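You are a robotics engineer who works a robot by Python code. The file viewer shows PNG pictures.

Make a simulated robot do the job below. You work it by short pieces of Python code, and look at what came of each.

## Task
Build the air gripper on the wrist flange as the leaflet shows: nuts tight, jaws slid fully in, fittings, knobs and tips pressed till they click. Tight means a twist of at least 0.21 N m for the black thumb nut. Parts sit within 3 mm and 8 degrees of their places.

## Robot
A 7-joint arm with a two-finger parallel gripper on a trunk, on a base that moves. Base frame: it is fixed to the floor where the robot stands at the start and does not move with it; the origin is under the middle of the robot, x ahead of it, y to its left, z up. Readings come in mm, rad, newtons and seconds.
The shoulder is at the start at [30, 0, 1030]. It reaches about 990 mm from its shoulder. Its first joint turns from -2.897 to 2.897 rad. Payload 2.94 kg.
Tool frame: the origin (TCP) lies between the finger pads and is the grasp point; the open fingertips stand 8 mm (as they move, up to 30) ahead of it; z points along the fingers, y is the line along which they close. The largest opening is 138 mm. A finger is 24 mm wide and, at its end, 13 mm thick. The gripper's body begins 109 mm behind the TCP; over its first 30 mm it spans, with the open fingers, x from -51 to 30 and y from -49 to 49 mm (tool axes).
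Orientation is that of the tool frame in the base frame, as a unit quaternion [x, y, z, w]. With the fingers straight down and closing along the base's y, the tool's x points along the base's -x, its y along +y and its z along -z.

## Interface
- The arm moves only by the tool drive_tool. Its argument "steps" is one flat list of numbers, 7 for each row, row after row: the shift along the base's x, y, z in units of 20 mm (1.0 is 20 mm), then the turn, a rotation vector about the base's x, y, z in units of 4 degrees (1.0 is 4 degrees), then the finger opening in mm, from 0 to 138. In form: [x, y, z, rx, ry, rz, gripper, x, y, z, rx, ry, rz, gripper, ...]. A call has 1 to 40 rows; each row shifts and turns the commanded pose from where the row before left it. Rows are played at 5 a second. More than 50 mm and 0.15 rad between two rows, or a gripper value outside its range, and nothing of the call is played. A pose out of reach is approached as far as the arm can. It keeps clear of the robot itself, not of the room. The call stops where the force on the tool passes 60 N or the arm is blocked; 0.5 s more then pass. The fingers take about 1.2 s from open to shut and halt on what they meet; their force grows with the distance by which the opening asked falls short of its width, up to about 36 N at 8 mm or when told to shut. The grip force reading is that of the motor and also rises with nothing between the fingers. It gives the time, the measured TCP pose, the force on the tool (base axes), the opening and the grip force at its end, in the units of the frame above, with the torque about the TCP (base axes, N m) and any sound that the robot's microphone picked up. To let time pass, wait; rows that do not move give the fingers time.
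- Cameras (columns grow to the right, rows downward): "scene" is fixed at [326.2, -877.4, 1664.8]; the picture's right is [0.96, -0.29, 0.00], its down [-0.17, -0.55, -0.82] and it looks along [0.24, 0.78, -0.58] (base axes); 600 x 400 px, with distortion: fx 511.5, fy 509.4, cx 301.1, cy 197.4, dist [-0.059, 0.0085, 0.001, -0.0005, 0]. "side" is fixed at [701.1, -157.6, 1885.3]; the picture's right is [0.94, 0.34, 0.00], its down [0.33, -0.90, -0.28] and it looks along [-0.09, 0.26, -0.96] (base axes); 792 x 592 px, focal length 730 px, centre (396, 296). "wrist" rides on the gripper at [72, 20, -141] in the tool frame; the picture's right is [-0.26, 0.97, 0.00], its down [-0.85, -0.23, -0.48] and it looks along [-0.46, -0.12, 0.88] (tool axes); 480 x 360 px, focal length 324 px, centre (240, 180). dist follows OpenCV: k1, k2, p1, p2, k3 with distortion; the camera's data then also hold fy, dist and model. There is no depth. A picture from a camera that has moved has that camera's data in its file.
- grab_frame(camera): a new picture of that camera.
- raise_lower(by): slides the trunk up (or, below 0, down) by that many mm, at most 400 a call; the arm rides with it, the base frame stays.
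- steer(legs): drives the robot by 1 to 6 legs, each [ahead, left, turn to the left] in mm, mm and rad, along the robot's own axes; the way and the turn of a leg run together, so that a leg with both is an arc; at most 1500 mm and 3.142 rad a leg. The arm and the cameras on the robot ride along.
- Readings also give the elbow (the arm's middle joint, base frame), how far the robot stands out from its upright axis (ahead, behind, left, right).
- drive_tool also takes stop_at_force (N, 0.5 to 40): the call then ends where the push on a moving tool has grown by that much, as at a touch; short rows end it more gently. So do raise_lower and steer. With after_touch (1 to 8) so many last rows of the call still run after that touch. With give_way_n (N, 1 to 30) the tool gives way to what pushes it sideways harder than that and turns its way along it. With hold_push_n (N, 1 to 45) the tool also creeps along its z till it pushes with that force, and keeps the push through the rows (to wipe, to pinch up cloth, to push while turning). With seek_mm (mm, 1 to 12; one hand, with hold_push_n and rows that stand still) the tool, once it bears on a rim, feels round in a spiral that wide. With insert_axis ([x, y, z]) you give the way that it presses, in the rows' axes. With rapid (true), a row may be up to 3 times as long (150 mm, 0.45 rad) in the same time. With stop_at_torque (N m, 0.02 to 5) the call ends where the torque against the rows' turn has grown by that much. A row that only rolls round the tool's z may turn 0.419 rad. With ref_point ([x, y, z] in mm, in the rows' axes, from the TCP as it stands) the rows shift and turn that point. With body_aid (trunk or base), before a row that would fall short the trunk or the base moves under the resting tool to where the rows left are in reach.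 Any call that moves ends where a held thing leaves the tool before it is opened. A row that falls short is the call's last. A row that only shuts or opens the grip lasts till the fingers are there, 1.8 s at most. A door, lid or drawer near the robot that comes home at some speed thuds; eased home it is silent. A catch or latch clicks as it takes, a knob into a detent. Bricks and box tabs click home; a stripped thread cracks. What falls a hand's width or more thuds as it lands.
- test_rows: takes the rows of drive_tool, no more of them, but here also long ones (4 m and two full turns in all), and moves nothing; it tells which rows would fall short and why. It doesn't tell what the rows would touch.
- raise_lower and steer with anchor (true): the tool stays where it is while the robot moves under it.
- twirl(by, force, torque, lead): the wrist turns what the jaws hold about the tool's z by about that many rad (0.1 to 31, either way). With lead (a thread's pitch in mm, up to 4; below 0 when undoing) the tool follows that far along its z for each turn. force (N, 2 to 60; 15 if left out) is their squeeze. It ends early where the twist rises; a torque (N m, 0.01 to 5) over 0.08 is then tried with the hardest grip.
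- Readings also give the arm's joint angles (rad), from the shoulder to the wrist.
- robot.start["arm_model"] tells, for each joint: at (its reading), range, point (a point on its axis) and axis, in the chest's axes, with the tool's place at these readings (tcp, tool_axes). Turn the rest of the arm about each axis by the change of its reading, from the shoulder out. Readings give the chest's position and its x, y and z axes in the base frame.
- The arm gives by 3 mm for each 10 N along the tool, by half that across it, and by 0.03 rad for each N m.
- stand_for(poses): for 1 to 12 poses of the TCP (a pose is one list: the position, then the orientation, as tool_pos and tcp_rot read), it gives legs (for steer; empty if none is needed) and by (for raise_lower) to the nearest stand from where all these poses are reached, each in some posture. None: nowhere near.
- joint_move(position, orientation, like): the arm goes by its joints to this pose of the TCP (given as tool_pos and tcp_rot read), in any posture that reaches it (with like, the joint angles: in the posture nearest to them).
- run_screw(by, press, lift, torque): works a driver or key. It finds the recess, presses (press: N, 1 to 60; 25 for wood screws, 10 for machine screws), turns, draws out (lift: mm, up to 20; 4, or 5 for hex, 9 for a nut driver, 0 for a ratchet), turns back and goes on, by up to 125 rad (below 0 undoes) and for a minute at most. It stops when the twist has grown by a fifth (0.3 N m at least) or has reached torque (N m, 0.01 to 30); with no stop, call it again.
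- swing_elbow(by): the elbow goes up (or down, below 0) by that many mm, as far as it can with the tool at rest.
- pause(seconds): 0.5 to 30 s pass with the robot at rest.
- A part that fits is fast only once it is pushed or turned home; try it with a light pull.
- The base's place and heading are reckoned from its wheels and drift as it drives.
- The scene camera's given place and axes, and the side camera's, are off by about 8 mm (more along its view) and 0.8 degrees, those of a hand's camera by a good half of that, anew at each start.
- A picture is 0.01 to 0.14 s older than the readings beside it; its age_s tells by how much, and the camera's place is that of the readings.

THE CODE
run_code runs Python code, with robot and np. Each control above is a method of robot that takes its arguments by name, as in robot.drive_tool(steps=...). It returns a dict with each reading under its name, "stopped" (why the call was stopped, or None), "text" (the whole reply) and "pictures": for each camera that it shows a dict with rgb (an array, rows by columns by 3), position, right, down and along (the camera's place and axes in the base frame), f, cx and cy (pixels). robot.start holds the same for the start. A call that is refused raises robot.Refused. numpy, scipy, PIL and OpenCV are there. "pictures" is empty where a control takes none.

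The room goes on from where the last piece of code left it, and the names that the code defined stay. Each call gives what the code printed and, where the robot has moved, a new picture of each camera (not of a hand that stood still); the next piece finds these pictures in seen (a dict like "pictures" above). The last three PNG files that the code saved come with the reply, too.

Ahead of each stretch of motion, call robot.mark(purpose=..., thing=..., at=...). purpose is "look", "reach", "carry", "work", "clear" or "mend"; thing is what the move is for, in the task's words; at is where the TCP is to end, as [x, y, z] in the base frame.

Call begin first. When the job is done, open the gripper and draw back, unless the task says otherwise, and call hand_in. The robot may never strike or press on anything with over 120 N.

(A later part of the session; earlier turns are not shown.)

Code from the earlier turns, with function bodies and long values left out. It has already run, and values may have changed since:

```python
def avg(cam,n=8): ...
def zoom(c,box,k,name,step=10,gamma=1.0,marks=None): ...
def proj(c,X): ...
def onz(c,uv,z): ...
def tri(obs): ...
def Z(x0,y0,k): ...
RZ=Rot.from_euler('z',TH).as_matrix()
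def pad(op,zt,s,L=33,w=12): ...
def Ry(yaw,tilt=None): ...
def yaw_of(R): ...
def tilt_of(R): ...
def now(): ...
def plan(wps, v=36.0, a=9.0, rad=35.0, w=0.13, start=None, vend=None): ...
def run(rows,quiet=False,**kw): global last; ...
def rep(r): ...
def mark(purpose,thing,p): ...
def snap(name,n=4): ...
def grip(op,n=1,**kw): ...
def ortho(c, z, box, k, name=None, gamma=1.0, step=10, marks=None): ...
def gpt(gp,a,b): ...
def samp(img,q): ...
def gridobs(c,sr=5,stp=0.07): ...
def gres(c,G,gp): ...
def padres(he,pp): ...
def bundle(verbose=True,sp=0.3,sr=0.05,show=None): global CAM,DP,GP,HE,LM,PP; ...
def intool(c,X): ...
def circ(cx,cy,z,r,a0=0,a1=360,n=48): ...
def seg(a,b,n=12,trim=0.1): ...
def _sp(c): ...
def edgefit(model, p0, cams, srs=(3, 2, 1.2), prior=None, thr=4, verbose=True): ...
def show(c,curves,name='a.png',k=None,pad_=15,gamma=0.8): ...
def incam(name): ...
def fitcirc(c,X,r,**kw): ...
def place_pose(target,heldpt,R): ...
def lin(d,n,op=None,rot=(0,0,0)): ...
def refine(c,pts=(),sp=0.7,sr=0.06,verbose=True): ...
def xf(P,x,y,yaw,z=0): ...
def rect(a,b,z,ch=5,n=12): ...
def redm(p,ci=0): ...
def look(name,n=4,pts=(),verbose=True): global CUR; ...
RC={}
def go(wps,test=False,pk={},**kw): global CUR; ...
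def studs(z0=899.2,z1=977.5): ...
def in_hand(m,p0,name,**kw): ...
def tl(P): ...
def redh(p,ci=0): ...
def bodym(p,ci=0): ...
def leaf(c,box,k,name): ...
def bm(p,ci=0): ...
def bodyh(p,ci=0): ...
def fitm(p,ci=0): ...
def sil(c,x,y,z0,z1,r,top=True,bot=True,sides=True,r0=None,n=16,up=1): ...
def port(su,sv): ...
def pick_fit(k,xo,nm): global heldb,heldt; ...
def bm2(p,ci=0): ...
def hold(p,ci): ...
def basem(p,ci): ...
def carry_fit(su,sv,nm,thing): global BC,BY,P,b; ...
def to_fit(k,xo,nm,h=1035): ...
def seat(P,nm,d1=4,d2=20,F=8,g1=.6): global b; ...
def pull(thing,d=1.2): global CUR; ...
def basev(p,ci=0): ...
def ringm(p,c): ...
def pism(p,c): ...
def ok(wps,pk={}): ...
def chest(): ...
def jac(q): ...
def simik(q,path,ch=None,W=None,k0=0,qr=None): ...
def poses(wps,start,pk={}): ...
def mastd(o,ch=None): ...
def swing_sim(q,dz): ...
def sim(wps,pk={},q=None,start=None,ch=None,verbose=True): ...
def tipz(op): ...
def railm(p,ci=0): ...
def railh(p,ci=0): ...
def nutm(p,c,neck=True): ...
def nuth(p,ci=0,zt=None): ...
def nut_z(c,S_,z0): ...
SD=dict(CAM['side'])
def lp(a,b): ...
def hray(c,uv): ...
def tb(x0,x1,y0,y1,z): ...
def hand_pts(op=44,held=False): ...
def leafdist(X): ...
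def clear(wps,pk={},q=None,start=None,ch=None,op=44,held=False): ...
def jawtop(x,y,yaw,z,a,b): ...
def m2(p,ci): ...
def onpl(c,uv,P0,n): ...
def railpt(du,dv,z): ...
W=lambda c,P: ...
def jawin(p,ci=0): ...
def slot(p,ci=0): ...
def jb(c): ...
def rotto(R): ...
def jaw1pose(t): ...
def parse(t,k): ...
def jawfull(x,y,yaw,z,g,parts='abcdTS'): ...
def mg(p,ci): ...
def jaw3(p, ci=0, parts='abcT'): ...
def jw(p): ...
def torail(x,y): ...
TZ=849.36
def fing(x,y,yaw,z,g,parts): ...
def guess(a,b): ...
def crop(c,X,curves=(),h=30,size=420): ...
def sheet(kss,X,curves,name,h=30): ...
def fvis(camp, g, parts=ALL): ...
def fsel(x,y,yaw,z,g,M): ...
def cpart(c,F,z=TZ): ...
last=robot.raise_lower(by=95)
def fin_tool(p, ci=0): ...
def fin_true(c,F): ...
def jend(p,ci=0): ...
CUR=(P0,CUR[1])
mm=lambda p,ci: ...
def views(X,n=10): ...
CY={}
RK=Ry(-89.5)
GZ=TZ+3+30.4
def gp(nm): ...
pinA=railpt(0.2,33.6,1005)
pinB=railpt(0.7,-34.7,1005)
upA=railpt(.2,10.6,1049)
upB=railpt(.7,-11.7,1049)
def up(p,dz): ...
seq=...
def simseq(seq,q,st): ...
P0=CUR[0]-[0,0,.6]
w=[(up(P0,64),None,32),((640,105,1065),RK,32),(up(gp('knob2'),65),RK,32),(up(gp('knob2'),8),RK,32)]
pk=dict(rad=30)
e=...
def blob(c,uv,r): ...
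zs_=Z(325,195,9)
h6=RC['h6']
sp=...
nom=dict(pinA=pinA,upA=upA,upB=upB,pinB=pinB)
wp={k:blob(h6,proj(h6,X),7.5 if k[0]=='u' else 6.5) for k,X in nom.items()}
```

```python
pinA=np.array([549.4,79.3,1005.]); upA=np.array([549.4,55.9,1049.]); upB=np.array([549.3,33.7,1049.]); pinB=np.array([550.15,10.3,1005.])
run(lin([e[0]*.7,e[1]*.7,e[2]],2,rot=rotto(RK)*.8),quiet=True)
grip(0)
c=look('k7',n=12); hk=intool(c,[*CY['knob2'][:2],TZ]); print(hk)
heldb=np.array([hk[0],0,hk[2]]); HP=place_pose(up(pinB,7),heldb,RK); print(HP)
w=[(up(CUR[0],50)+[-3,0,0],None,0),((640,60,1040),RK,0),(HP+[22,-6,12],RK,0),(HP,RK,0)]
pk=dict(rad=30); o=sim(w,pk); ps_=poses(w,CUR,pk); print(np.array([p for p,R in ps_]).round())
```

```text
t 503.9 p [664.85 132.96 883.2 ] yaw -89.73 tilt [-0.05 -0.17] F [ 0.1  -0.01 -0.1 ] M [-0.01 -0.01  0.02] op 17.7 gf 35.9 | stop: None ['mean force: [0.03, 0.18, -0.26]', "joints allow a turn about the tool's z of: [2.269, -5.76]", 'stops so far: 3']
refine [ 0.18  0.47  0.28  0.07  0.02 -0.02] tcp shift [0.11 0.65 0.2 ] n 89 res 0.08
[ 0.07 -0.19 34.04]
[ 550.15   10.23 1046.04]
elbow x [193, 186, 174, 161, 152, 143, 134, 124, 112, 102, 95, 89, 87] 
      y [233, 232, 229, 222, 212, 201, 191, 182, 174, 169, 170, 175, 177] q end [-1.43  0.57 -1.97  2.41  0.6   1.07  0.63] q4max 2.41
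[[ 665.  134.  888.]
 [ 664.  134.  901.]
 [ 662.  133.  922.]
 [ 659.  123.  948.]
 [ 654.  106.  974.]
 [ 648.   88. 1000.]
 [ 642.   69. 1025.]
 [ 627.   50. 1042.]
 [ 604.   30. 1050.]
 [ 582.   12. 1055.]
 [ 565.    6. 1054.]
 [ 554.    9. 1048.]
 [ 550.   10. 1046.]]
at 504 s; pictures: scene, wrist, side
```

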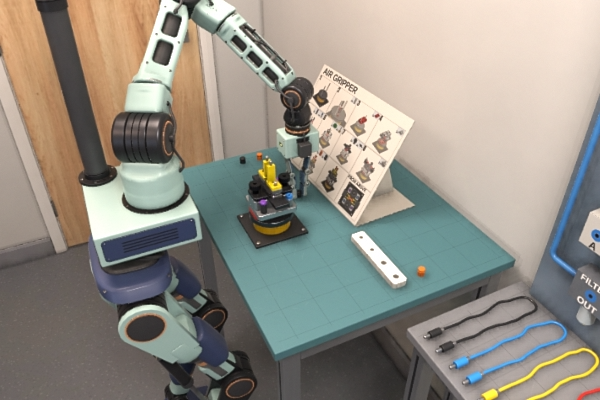

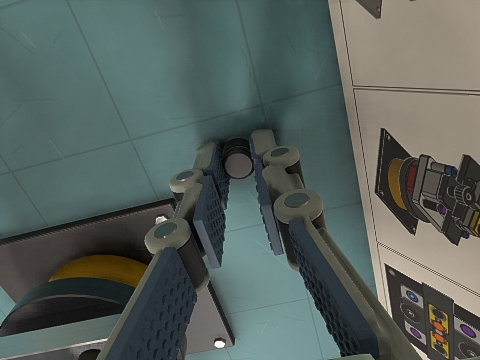

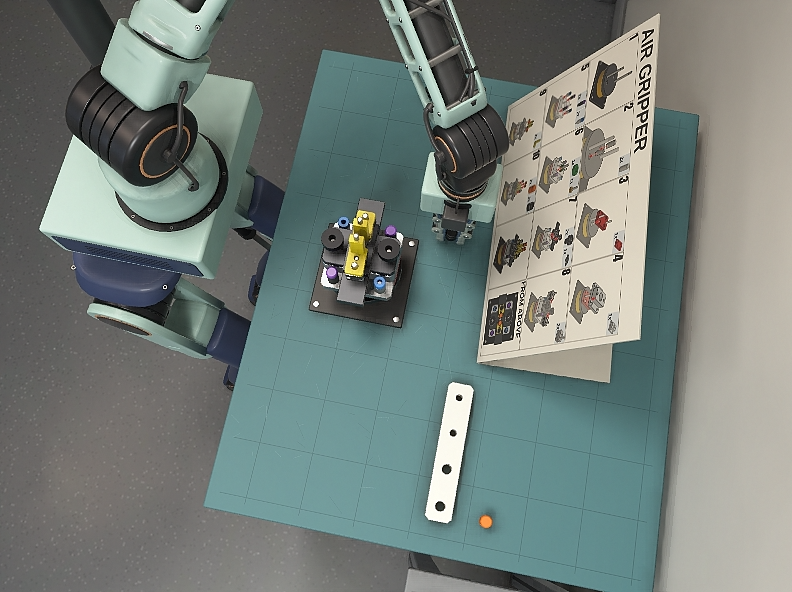

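```python
w=[(up(CUR[0],50)+[-3,0,0],None,0),((640,50,1040),RK,0),(HP+[40,-12,12],RK,0),(HP+[5,-5,7],RK,0),(HP,RK,0)]
if ok(w,pk):
    mark('carry','black knob',up(HP,-17))
    r=go(w,pk=pk)
    c=look('k8',n=16); print(HP-CUR[0],rotto(RK))
    ct=incam('k8'); pk8=edgefit(lambda p,ci:[circ(p[0],p[1],hk[2]-17.3,p[2],n=32)],[hk[0],0,7.6],[ct],srs=(2,1.2))
    pk7=edgefit(lambda p,ci:[circ(p[0],p[1],hk[2]-17.3,p[2],n=32)],[hk[0],0,7.6],[incam('k7')],srs=(2,1.2))
    zoom(c,(190,60,290,200),7,'a.png',gamma=.8,marks=[proj(ct,circ(*pk8[:2],hk[2]-17.3,pk8[2])),proj(c,upB),proj(c,upA),proj(c,pinA)])
```

```text
t 506.9 p [ 549.77   10.38 1043.76] yaw -89.33 tilt [-0.12  0.32] F [ 1.13  0.13 -0.3 ] M [0.06 0.01 0.  ] op 17.7 gf 35.4 | stop: None ["joints allow a turn about the tool's z of: [2.967, -1.396]", 'stops so far: 3']
refine [0.58 0.26 1.1  0.02 0.04 0.01] tcp shift [0.51 0.3  1.09] n 308 res 0.08
[-0.12 -0.45  1.19] [ 0.1  -0.36 -0.17]
fit [-0.32 -0.44  7.24] n [29] med res px 0.11
fit [-0.3  -0.44  7.23] n [32] med res px 0.07
at 507 s; pictures: scene, wrist, side, a.png
```

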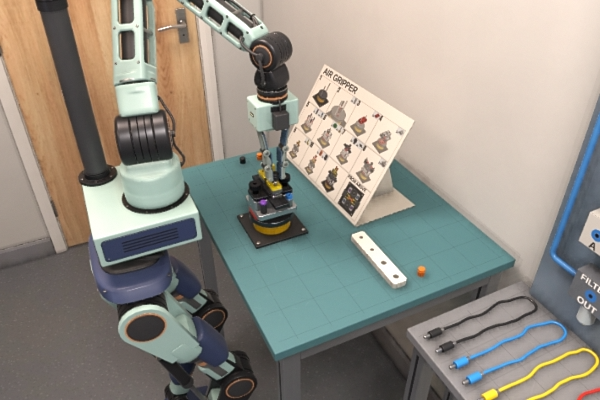

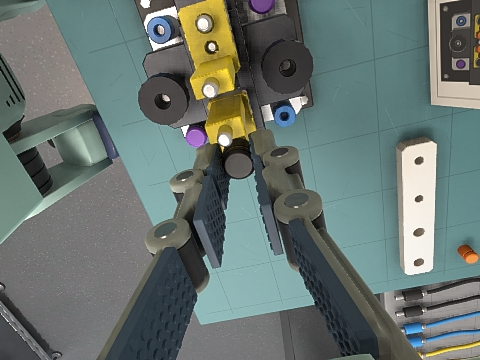

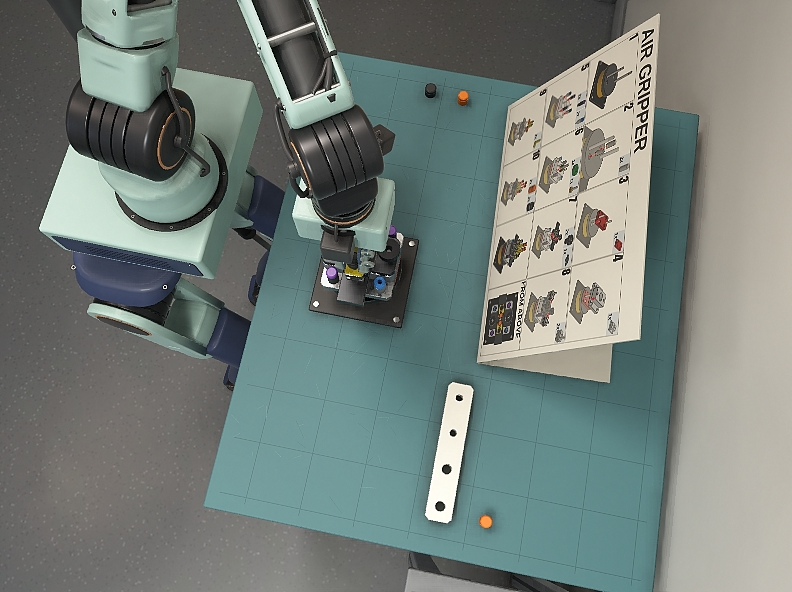

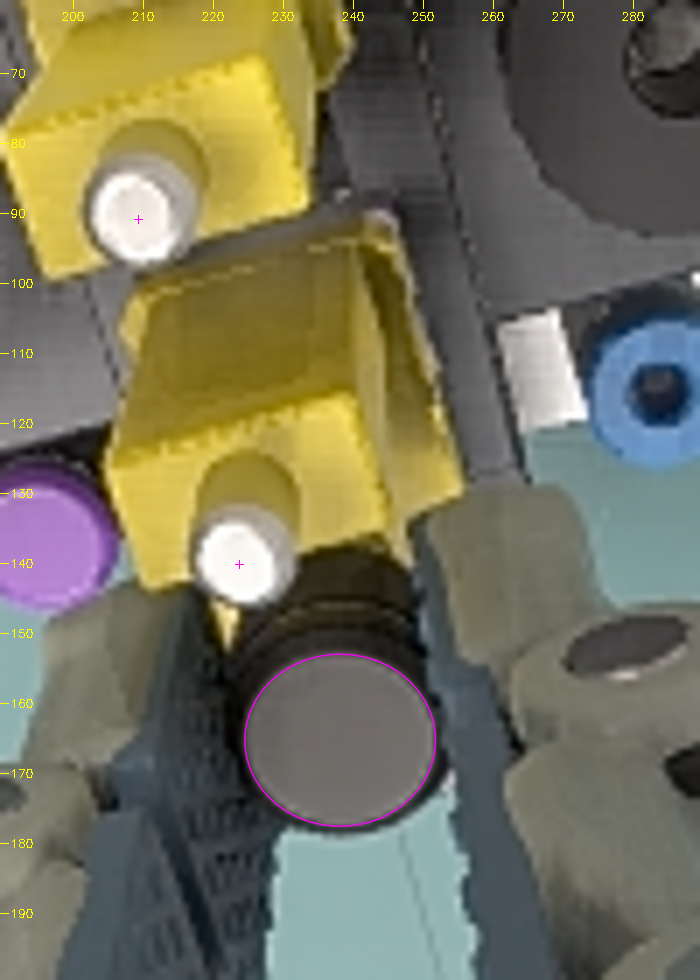

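```python
heldb=np.array([0.05,-0.2,34.04]); P=pinB.copy()
b=c['tp']+c['tR']@heldb; e=P-b; print(b,e)
run(lin([e[0]*.6,e[1]*.6,-3],2,rot=rotto(RK)*.8),quiet=True)
c=look('k9'); b=c['tp']+c['tR']@heldb; e=P-b; print('at',b,e,rotto(RK))
run(lin([e[0]*.7,e[1]*.7,-1],1)+lin([0,0,e[2]-12],8),stop_at_force=6)
c=look('k10',n=8); b=c['tp']+c['tR']@heldb; print('at',b,P-b)
zoom(c,(190,60,290,200),7,'a.png',gamma=.8);
```

```text
[ 549.86   10.67 1010.81] [ 0.29 -0.37 -5.81]
refine [ 0.53 -0.34  0.22  0.04  0.02 -0.08] tcp shift [ 0.39 -0.22  0.18] n 305 res 0.08
at [ 549.95   10.34 1007.63] [ 0.2  -0.04 -2.63] [ 0.11 -0.35 -0.17]
t 509.5 p [ 550.19   11.64 1028.11] yaw -89.68 tilt [-0.12  0.16] F [-0.18  0.13  5.9 ] M [ 0.06 -0.05  0.  ] op 17.7 gf 35.8 | stop: None ["joints allow a turn about the tool's z of: [2.967, -4.189]", 'heard: snap', 'stops so far: 3']
refine [ 0.29 -1.16  0.96 -0.02 -0.04 -0.01] tcp shift [ 0.39 -1.21  0.97] n 308 res 0.07
at [550.31  10.39 995.04] [-0.16 -0.09  9.96]
at 510 s; pictures: scene, wrist, side, a.png
```

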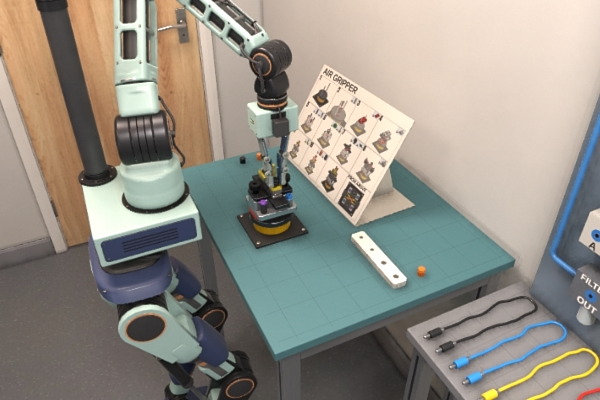

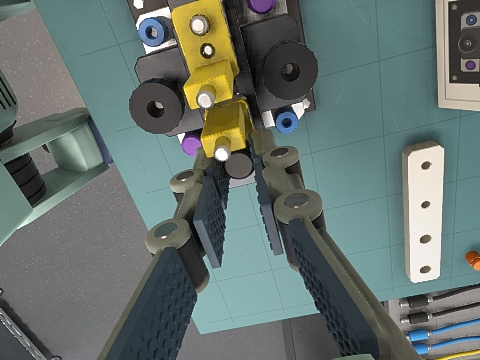

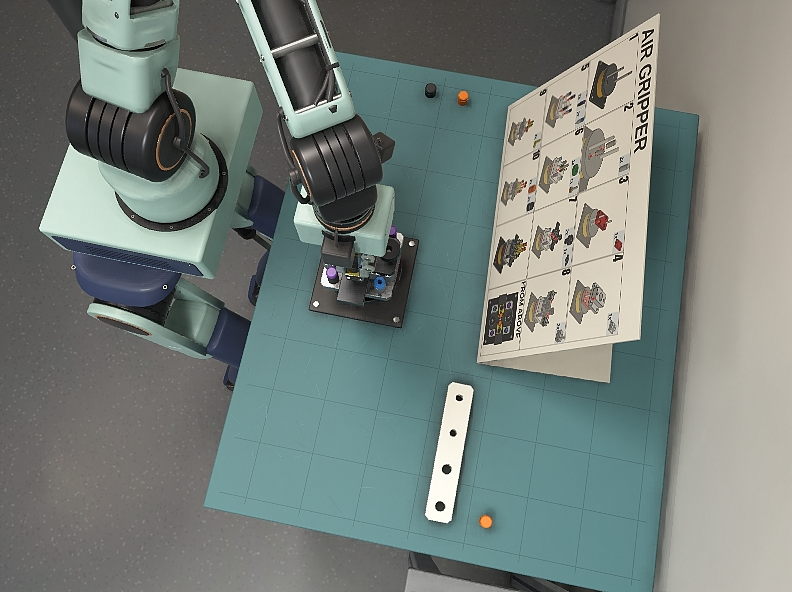

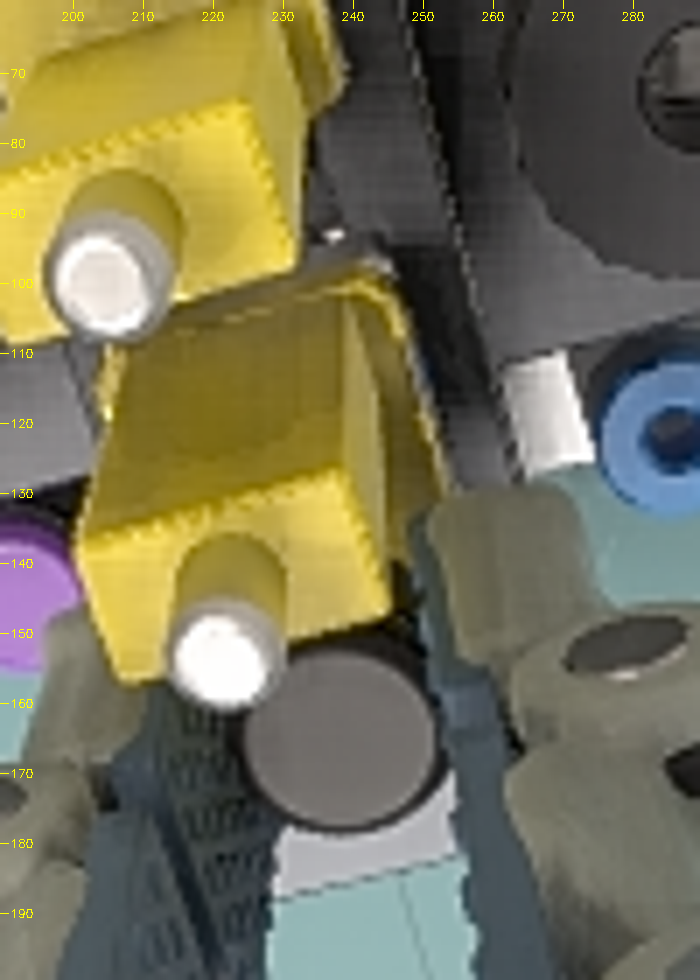

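```python
mark('work','black knob',CUR[0]+[0,1.3,3.4])
run(lin([0,1.3,1.6],1)+lin([0,0,1.8],1)+lin([0,0,0],3))
c=look('k11',n=8); b=c['tp']+c['tR']@heldb; print('at',b,RZ.T@np.array(last['mean force']))
for k,X in dict(upA=upA,upB=upB).items(): print(k,onz(c,blob(c,proj(c,X),8.5),1049))
```

```text
t 510.6 p [ 549.94   11.64 1030.36] yaw -89.69 tilt [-0.28  0.04] F [ 0.94  0.87 -5.  ] M [-0.01  0.   -0.02] op 17.7 gf 35.8 | stop: None ['mean force: [0.1, -0.37, -4.94]', "joints allow a turn about the tool's z of: [2.967, -4.189]", 'stops so far: 3']
refine [ 0.82 -0.36 -0.64  0.09  0.05  0.02] tcp shift [ 0.73 -0.15 -0.74] n 306 res 0.08
at [550.42  11.43 995.59] [ 0.04 -0.38 -4.94]
upA [ 549.3    56.16 1049.  ]
upB [ 549.34   34.86 1049.  ]
at 511 s; pictures: scene, wrist, side
```

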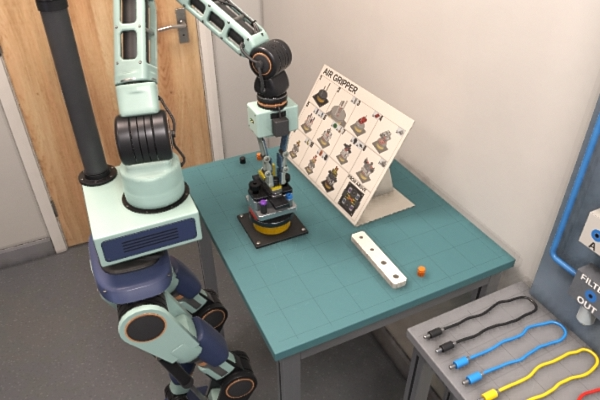

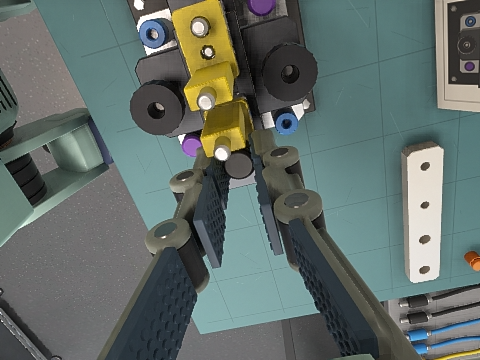

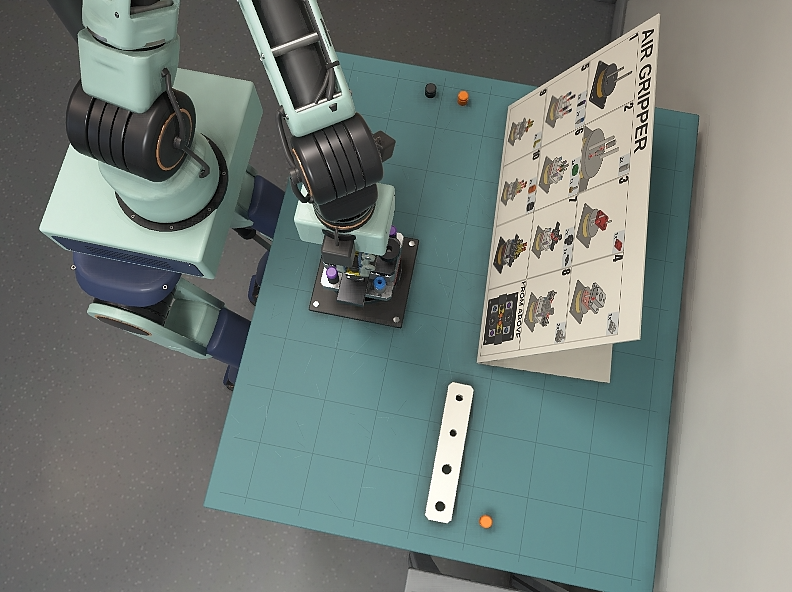

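```python
P0=CUR[0].copy()
mark('clear','black knob',P0+[0,0,55])
run(lin([0,0,-1.4],1),quiet=True); grip(30)
w=[(up(P0,66),None,32),((565,170,1085),RK,32),(up(gp('knob1'),65),RK,32),(up(gp('knob1'),8),RK,32)]
o=sim(w,pk); print(np.array([p for p,R in poses(w,CUR,pk)])[:7].round())
if ok(w,pk):
    mark('reach','black knob',gp('knob1'))
    r=go(w,pk=pk)
    c=look('k12',n=8); e=gp('knob1')-CUR[0]; print(e,rotto(RK),last['joint angles'])
    show(c,sil(c,*CY['knob1'][:2],TZ+.4,TZ+16.6,8.85),'a.png',pad_=50,k=5)
    SD['rgb']=avg('side',24)['rgb']; SD.pop('_sp',None); zoom(SD,(325,195,400,310),7,'b.png')
```

```text
t 511.9 p [ 552.11   11.71 1029.77] yaw -89.57 tilt [-0.35  0.06] F [0.13 0.18 0.  ] M [ 0.01 -0.02  0.  ] op 30.0 gf 0.1 | stop: None ['mean force: [0.19, 0.05, -0.64]', "joints allow a turn about the tool's z of: [2.967, -4.189]", 'stops so far: 3']
elbow x [94, 89, 82, 73, 59, 44, 28, 14, 4, -1, -6, -9, -11, -11, -11, -8, -4, -1, 0] 
      y [181, 185, 192, 204, 223, 241, 256, 268, 278, 287, 296, 304, 312, 319, 327, 333, 337, 340, 341] q end [-1.76  1.22 -1.38  2.08  1.35  1.24  1.31] q4max 2.42
[[ 551.   11. 1035.]
 [ 551.   11. 1049.]
 [ 551.   12. 1071.]
 [ 552.   22. 1090.]
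 [ 554.   52. 1093.]
 [ 557.   86. 1091.]
 [ 561.  121. 1088.]]
t 516.0 p [586.39 366.8  890.51] yaw -89.64 tilt [ 0.03 -0.16] F [0.04 0.9  0.6 ] M [-0.01 -0.02  0.  ] op 31.8 gf 0.0 | stop: None ["joints allow a turn about the tool's z of: [1.745, -6.283]", 'stops so far: 3']
refine [ 1.4   0.03 -0.43  0.02 -0.04 -0.01] tcp shift [ 1.49  0.08 -0.47] n 195 res 0.13
[ 0.19  0.47 -7.28] [-0.05  0.2   0.15] [-1.759, 1.216, -1.368, 2.089, 1.349, 1.227, 1.306]
at 516 s; pictures: scene, wrist, side, a.png, b.png
```

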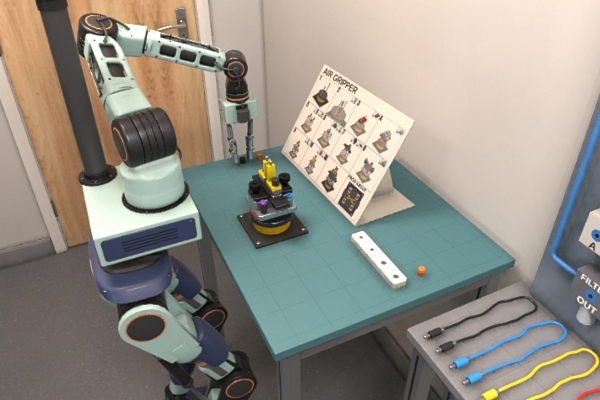

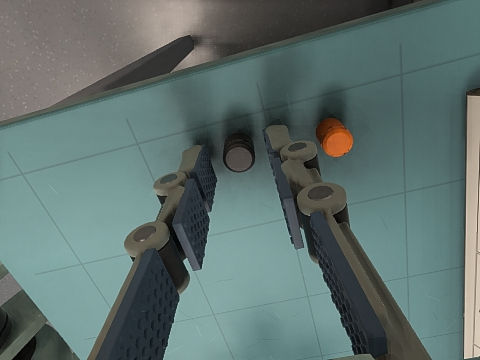

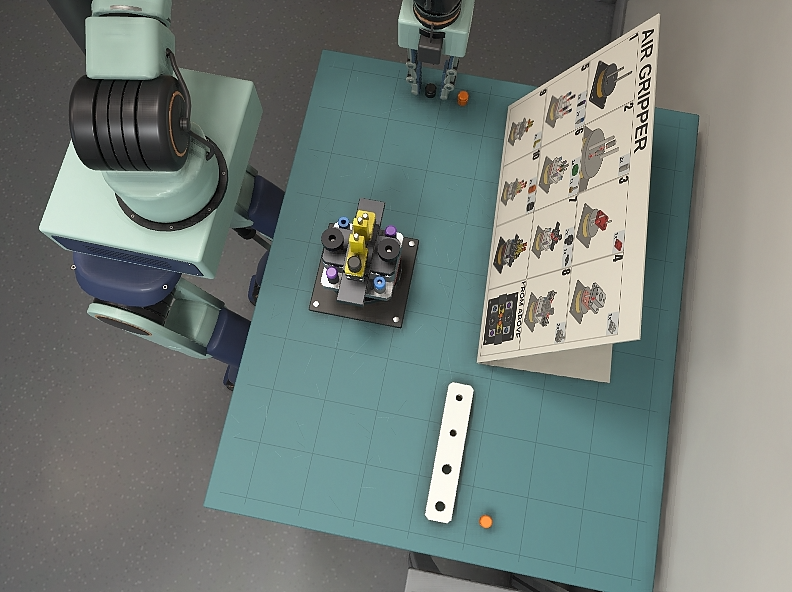

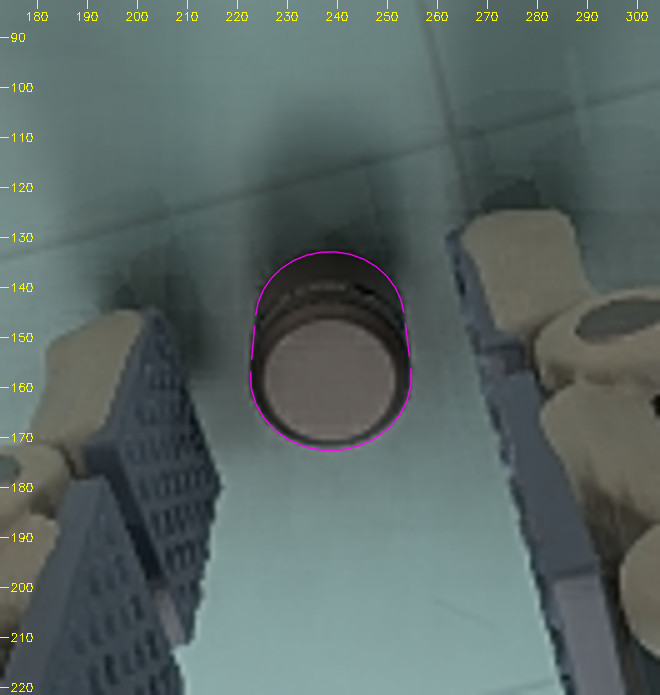

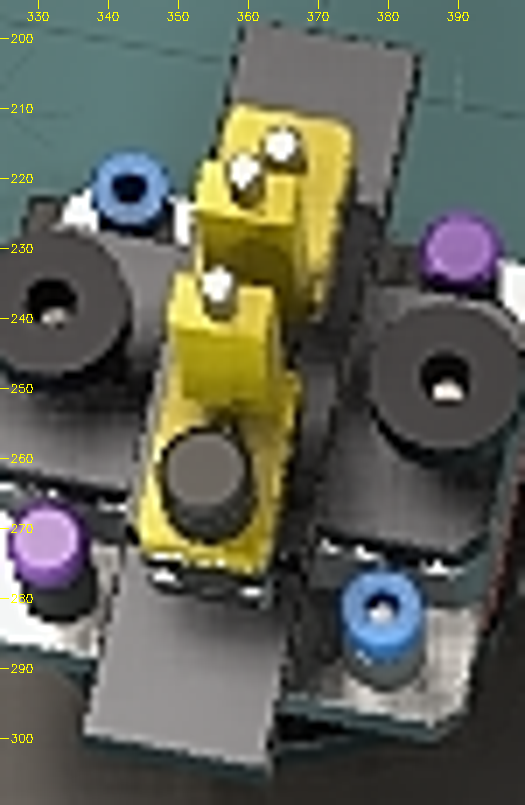

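```python
sp2={k:blob(SD,sp[k],3.4) for k in('pinA','upA','upB')}
for k in sp2: print(k,onz(SD,sp2[k],nom[k][2])-onz(SD,sp[k],nom[k][2]))
run(lin([e[0]*.7,e[1]*.7,e[2]],2,rot=rotto(RK)*.8),quiet=True)
grip(0)
c=look('k13',n=12); hk=intool(c,[*CY['knob1'][:2],TZ]); print(hk)
heldb=np.array([hk[0],-.2,hk[2]]); HP=place_pose(up(pinA,7),heldb,RK); print(HP)
w=[(up(CUR[0],50),None,0),((562,190,1040),RK,0),(HP+[1,18,9],RK,0),(HP,RK,0)]
o=sim(w,pk)
if ok(w,pk):
    mark('carry','black knob',up(HP,-17))
    r=go(w,pk=pk)
    c=look('k14',n=16); print(HP-CUR[0],rotto(RK))
    ct=incam('k14'); pk8=edgefit(lambda p,ci:[circ(p[0],p[1],hk[2]-18,p[2],n=32)],[hk[0],-.3,7.3],[ct],srs=(2,1.2))
    zoom(c,(190,100,290,240),7,'a.png',gamma=.8,marks=[proj(ct,circ(*pk8[:2],hk[2]-18,pk8[2])),proj(c,upB),proj(c,upA),proj(c,pinA)])
```

```text
pinA [0.03 0.08 0.  ]
upA [0.05 0.06 0.  ]
upB [0.24 0.03 0.  ]
t 517.6 p [587.89 368.39 882.37] yaw -89.12 tilt [ 0.06 -0.15] F [ 0.2  -0.03  0.6 ] M [-0.   -0.02  0.01] op 18.2 gf 36.1 | stop: None ['mean force: [0.14, 0.17, 0.22]', "joints allow a turn about the tool's z of: [1.745, -6.283]", 'stops so far: 3']
refine [-0.14  0.02  0.15  0.05 -0.05 -0.05] tcp shift [-0.07  0.15  0.07] n 191 res 0.13
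[-1.25  0.12 33.09]
[ 549.59   80.56 1045.09]
elbow x [0, -2, -6, -9, -9, -9, -6, -3, 2, 10, 23, 36, 48, 57, 60] 
      y [341, 338, 333, 327, 321, 314, 306, 299, 291, 282, 273, 263, 254, 248, 246] q end [-1.58  0.79 -1.98  2.44  0.77  1.21  0.68] q4max 2.44
t 520.9 p [ 549.88   79.63 1045.73] yaw -89.58 tilt [0.07 0.34] F [ 0.69 -0.1  -0.3 ] M [ 0.    0.01 -0.03] op 18.2 gf 36.2 | stop: None ["joints allow a turn about the tool's z of: [2.793, -1.047]", 'stops so far: 3']
refine [ 0.12  0.42  0.98  0.07 -0.03 -0.01] tcp shift [0.18 0.59 0.88] n 370 res 0.07
[-0.48  0.34 -1.52] [-0.14 -0.31  0.09]
fit [-1.04 -0.26  7.19] n [31] med res px 0.11
at 521 s; pictures: scene, wrist, side, a.png
```

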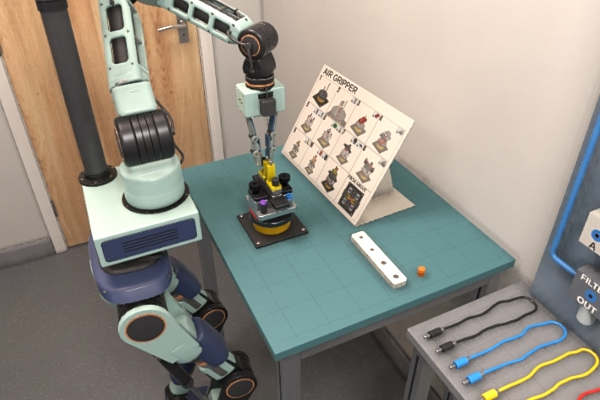

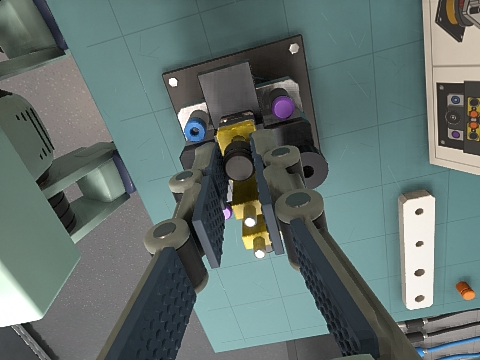

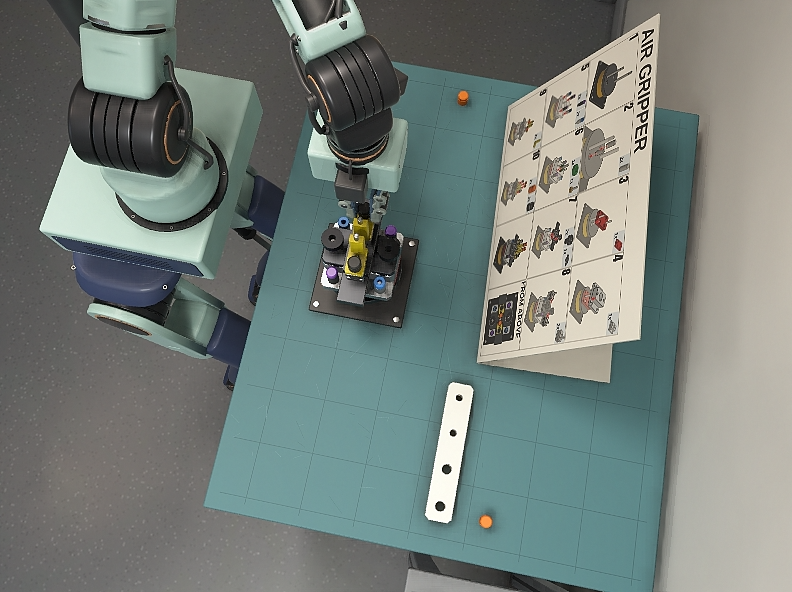

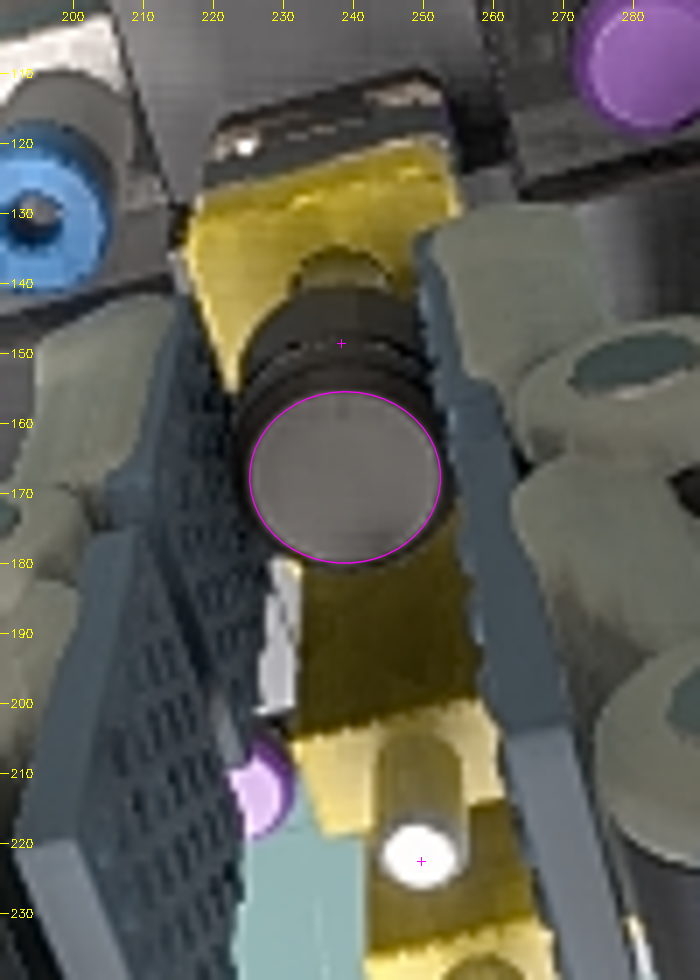

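```python
heldb=np.array([-1.12,-0.2,33.09]); P=pinA+[0,.05,0]
b=c['tp']+c['tR']@heldb; e=P-b; print(b,e)
run(lin([e[0]*.6,e[1]*.6,e[2]+3],2,rot=rotto(RK)*.8),quiet=True)
c=look('k15'); b=c['tp']+c['tR']@heldb; e=P-b; print('at',b,e,rotto(RK))
run(lin([e[0]*.7,e[1]*.7,-1],1)+lin([0,0,e[2]-12],8),stop_at_force=8)
c=look('k16',n=8); b=c['tp']+c['tR']@heldb; print('at',b,P-b)
```

```text
[ 549.69   79.18 1013.52] [-0.29  0.17 -8.52]
refine [-0.11 -0.02 -0.31  0.03  0.03 -0.07] tcp shift [-0.27  0.08 -0.34] n 370 res 0.06
at [ 549.66   79.48 1007.34] [-0.26 -0.13 -2.34] [0.08 0.19 0.12]
t 524.3 p [ 549.67   80.59 1028.71] yaw -89.56 tilt [-0.12 -0.13] F [0.27 0.46 0.3 ] M [ 0.03 -0.01 -0.01] op 18.2 gf 35.7 | stop: stopped in row 9: the force on the tool changed by as much as was asked; the commanded pose now lies on the row's line, as far along as the tool got ["joints allow a turn about the tool's z of: [2.793, -1.047]", 'heard: snap', 'stops so far: 3', "stopped in row 9: the force on the tool changed by as much as was asked; the commanded pose now lies on the row's line, as far along as the tool got"]
refine [ 0.27 -0.57 -0.13  0.11 -0.01 -0.09] tcp shift [ 0.19 -0.27 -0.27] n 360 res 0.06
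at [549.75  79.19 995.34] [-0.35  0.16  9.66]
at 524 s; pictures: scene, wrist, side
```

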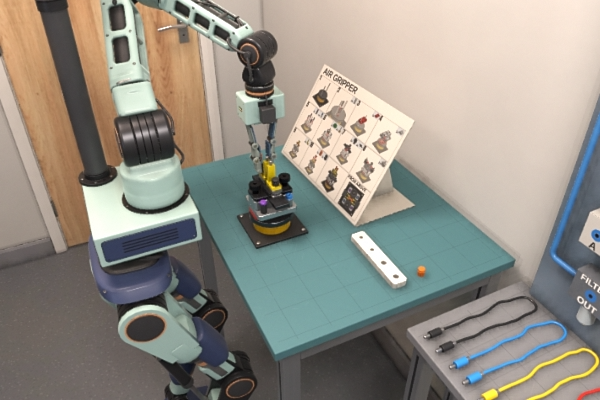

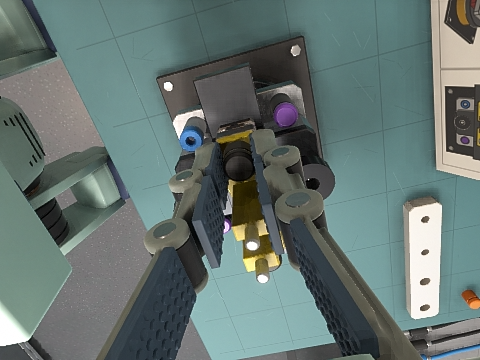

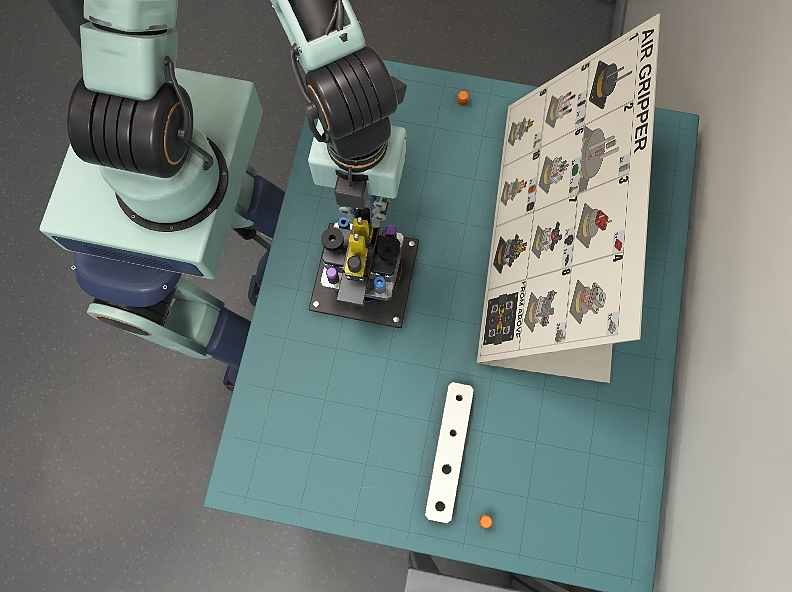

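```python
Fz=pull('black knob',1.5); print(Fz)
if Fz<-1.2:
    P0=CUR[0]-[0,0,1.2]
    mark('clear','black knob',P0+[0,0,40])
    run(lin([0,0,-1.2],1),quiet=True); grip(30)
    c=look('k17',n=12)
    w=[(P0+[0,3,40],None,30),((590,200,1040),RK,30),(up(gp('tip1'),65),RK,30),(up(gp('tip1'),8),RK,30)]
    o=sim(w,pk); print(np.array([p for p,R in poses(w,CUR,pk)])[:5].round())
    if ok(w,pk):
        mark('reach','orange tip',gp('tip1'))
        r=go(w,pk=pk)
        c=look('t1',n=8); e=gp('tip1')-CUR[0]; print(e,rotto(RK),last['joint angles'])
        show(c,sil(c,*CY['tip1'][:2],TZ+.4,TZ+19,7.85),'a.png',pad_=50,k=5)
        SD['rgb']=avg('side',24)['rgb']; SD.pop('_sp',None); zoom(SD,(325,195,400,310),7,'b.png')
```

```text
t 525.1 p [ 548.88   79.84 1028.34] yaw -89.58 tilt [-0.05 -0.08] F [ 0.5   2.65 -4.  ] M [ 0.17 -0.03  0.02] op 18.2 gf 36.4 | stop: None ['mean force: [-0.01, 1.82, -2.33]', "joints allow a turn about the tool's z of: [2.793, -1.047]", 'stops so far: 3']
-2.33
t 526.0 p [ 548.64   79.62 1029.09] yaw -89.64 tilt [-0.23 -0.01] F [-0.18  0.13 -0.5 ] M [-0.02 -0.02  0.03] op 30.1 gf 0.1 | stop: None ['mean force: [-0.25, 0.46, -0.59]', "joints allow a turn about the tool's z of: [2.793, -1.047]", 'stops so far: 3']
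refine [ 0.12 -0.89 -0.27  0.01  0.01  0.03] tcp shift [ 0.12 -0.88 -0.28] n 360 res 0.06
elbow x [63, 57, 49, 42, 35, 30, 28, 28, 29, 32, 36, 41, 46, 50, 53, 54] 
      y [244, 246, 250, 259, 270, 279, 287, 296, 305, 313, 320, 327, 333, 337, 340, 340] q end [-1.6   1.21 -1.33  1.95  1.31  1.23  1.29] q4max 2.45
[[ 549.   79. 1034.]
 [ 549.   81. 1048.]
 [ 551.   88. 1063.]
 [ 560.  113. 1062.]
 [ 571.  144. 1054.]]
t 529.5 p [641.2  363.86 889.34] yaw -89.57 tilt [0.06 0.07] F [-0.11  0.62 -0.5 ] M [-0.02  0.01 -0.01] op 30.1 gf 0.1 | stop: None ["joints allow a turn about the tool's z of: [1.745, -6.109]", 'stops so far: 3']
refine [-0.24  0.3   0.33 -0.08 -0.06 -0.04] tcp shift [-0.16  0.11  0.42] n 158 res 0.13
[ 0.24 -0.55 -7.  ] [ 0.02 -0.01  0.1 ] [-1.599, 1.208, -1.33, 1.95, 1.304, 1.227, 1.3]
at 530 s; pictures: scene, wrist, side, a.png, b.png
```

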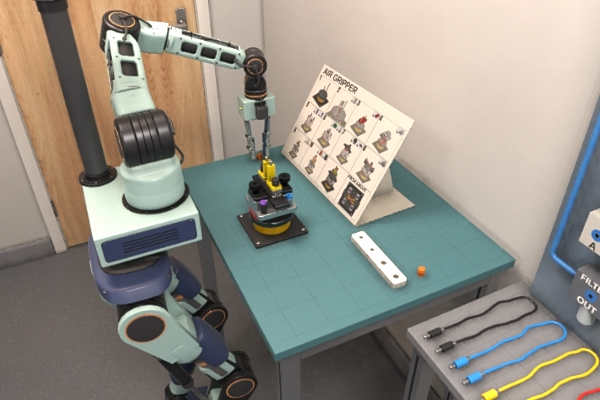

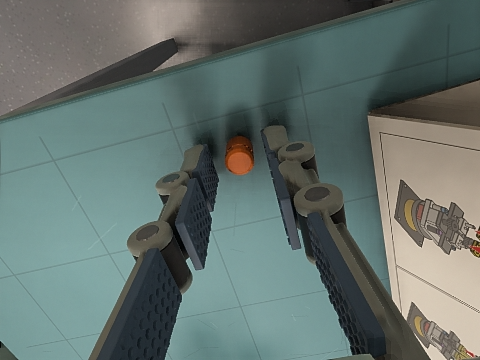

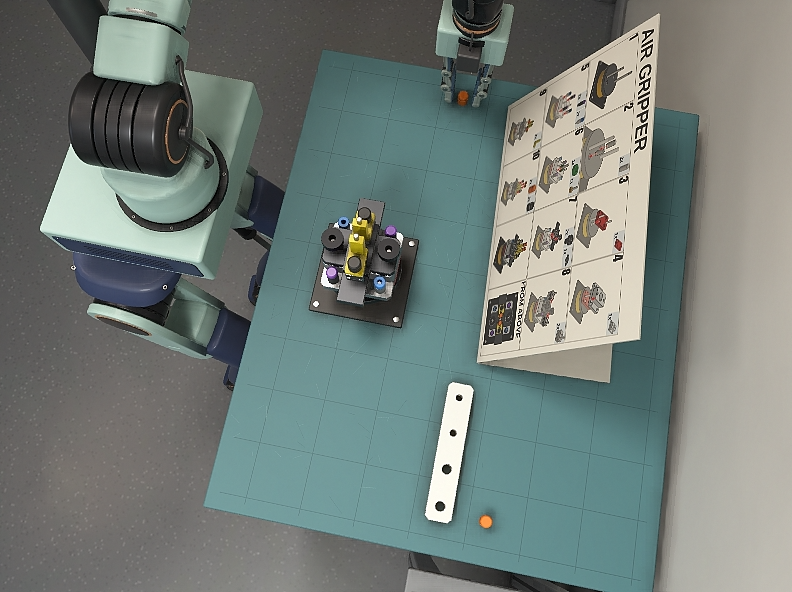

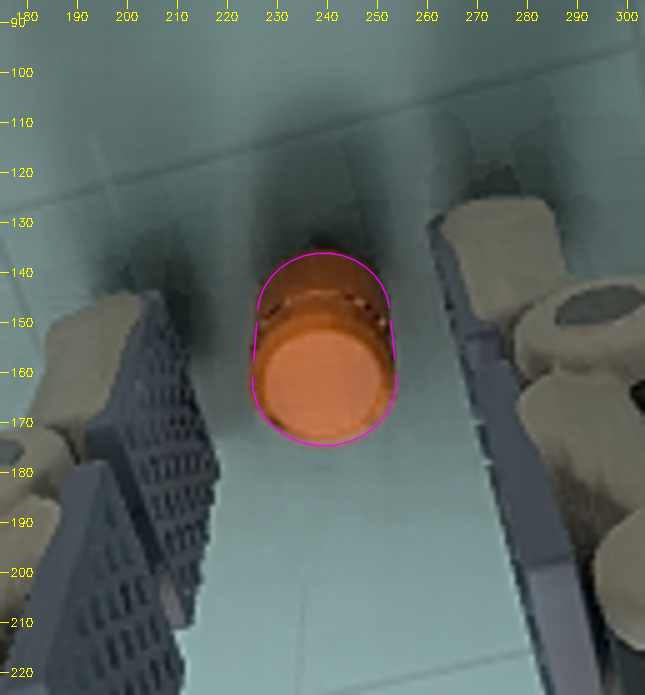

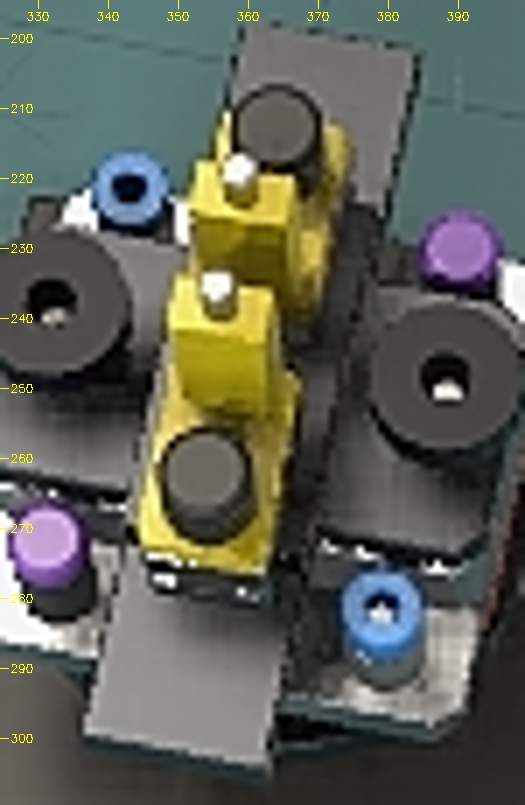

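```python
k17=RC['k17']
for k,X in dict(upA=upA,upB=upB).items():
    s_=blob(SD,sp[k],3.4); w_=blob(k17,proj(k17,X),6.5); print(k,tri([(SD,s_),(k17,w_)])[0],onz(SD,s_,1049),onz(k17,w_,1049))
    if k=='upA': upA=(onz(SD,s_,1049)+onz(k17,w_,1049))/2
run(lin([e[0]*.7,e[1]*.7,e[2]],2,rot=rotto(RK)*.8),quiet=True)
grip(0)
c=look('t2',n=12); hk=intool(c,[*CY['tip1'][:2],TZ]); print(hk,upA)
heldb=np.array([hk[0],-.2,hk[2]]); HP=place_pose(up(upA,7),heldb,RK); print(HP)
w=[(up(CUR[0],50),None,0),((585,190,1075),RK,0),(HP+[3,18,8],RK,0),(HP,RK,0)]
o=sim(w,pk)
if ok(w,pk):
    mark('carry','orange tip',up(HP,-19))
    r=go(w,pk=pk)
    c=look('t3',n=16); print(HP-CUR[0],rotto(RK))
    ct=incam('t3'); pk8=edgefit(lambda p,ci:[circ(p[0],p[1],hk[2]-20,p[2],n=32)],[hk[0],-.3,6.4],[ct],srs=(1.5,1))
    zoom(c,(190,100,290,240),7,'a.png',gamma=.8,marks=[proj(ct,circ(*pk8[:2],hk[2]-20,pk8[2])),proj(c,upB),proj(c,upA),proj(c,circ(*upA[:2],1037,3.5))])
```

```text
upA [ 548.47   55.88 1048.97] [ 548.32   55.88 1049.  ] [ 548.62   55.92 1049.  ]
upB [ 549.34   33.78 1048.94] [ 549.41   33.75 1049.  ] [ 549.29   33.83 1049.  ]
t 531.0 p [641.26 364.12 882.94] yaw -89.32 tilt [-0.12 -0.03] F [-0.77 -0.39  0.7 ] M [-0.02  0.04  0.02] op 15.3 gf 35.7 | stop: None ['mean force: [0.04, -0.2, 0.2]', "joints allow a turn about the tool's z of: [1.745, -6.109]", 'stops so far: 3']
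refine [ 0.69 -0.77  0.5   0.03 -0.02  0.05] tcp shift [ 0.8  -0.72  0.46] n 154 res 0.14
[ 0.09 -0.8  34.04] [ 548.47   55.9  1049.  ]
[ 548.68   55.81 1090.04]
elbow x [56, 53, 49, 43, 37, 32, 27, 23, 20, 20, 23, 30, 37, 43, 49, 52] 
      y [340, 338, 334, 328, 320, 311, 302, 292, 282, 273, 264, 253, 242, 233, 227, 224] q end [-1.6   0.72 -2.12  2.35  0.62  1.28  0.71] q4max 2.35
t 534.7 p [ 549.77   57.22 1090.75] yaw -89.20 tilt [-0.1   0.06] F [ 0.1  -0.01 -0.5 ] M [0.06 0.03 0.  ] op 15.3 gf 34.9 | stop: None ["joints allow a turn about the tool's z of: [2.967, -0.698]", 'stops so far: 3']
refine [ 0.21 -0.9  -0.16  0.08  0.02 -0.12] tcp shift [ 0.02 -0.66 -0.26] n 347 res 0.08
[-1.11 -0.75 -0.46] [ 0.02 -0.08 -0.18]
fit [ 0.11 -0.4   6.25] n [28] med res px 0.11
at 535 s; pictures: scene, wrist, side, a.png
```

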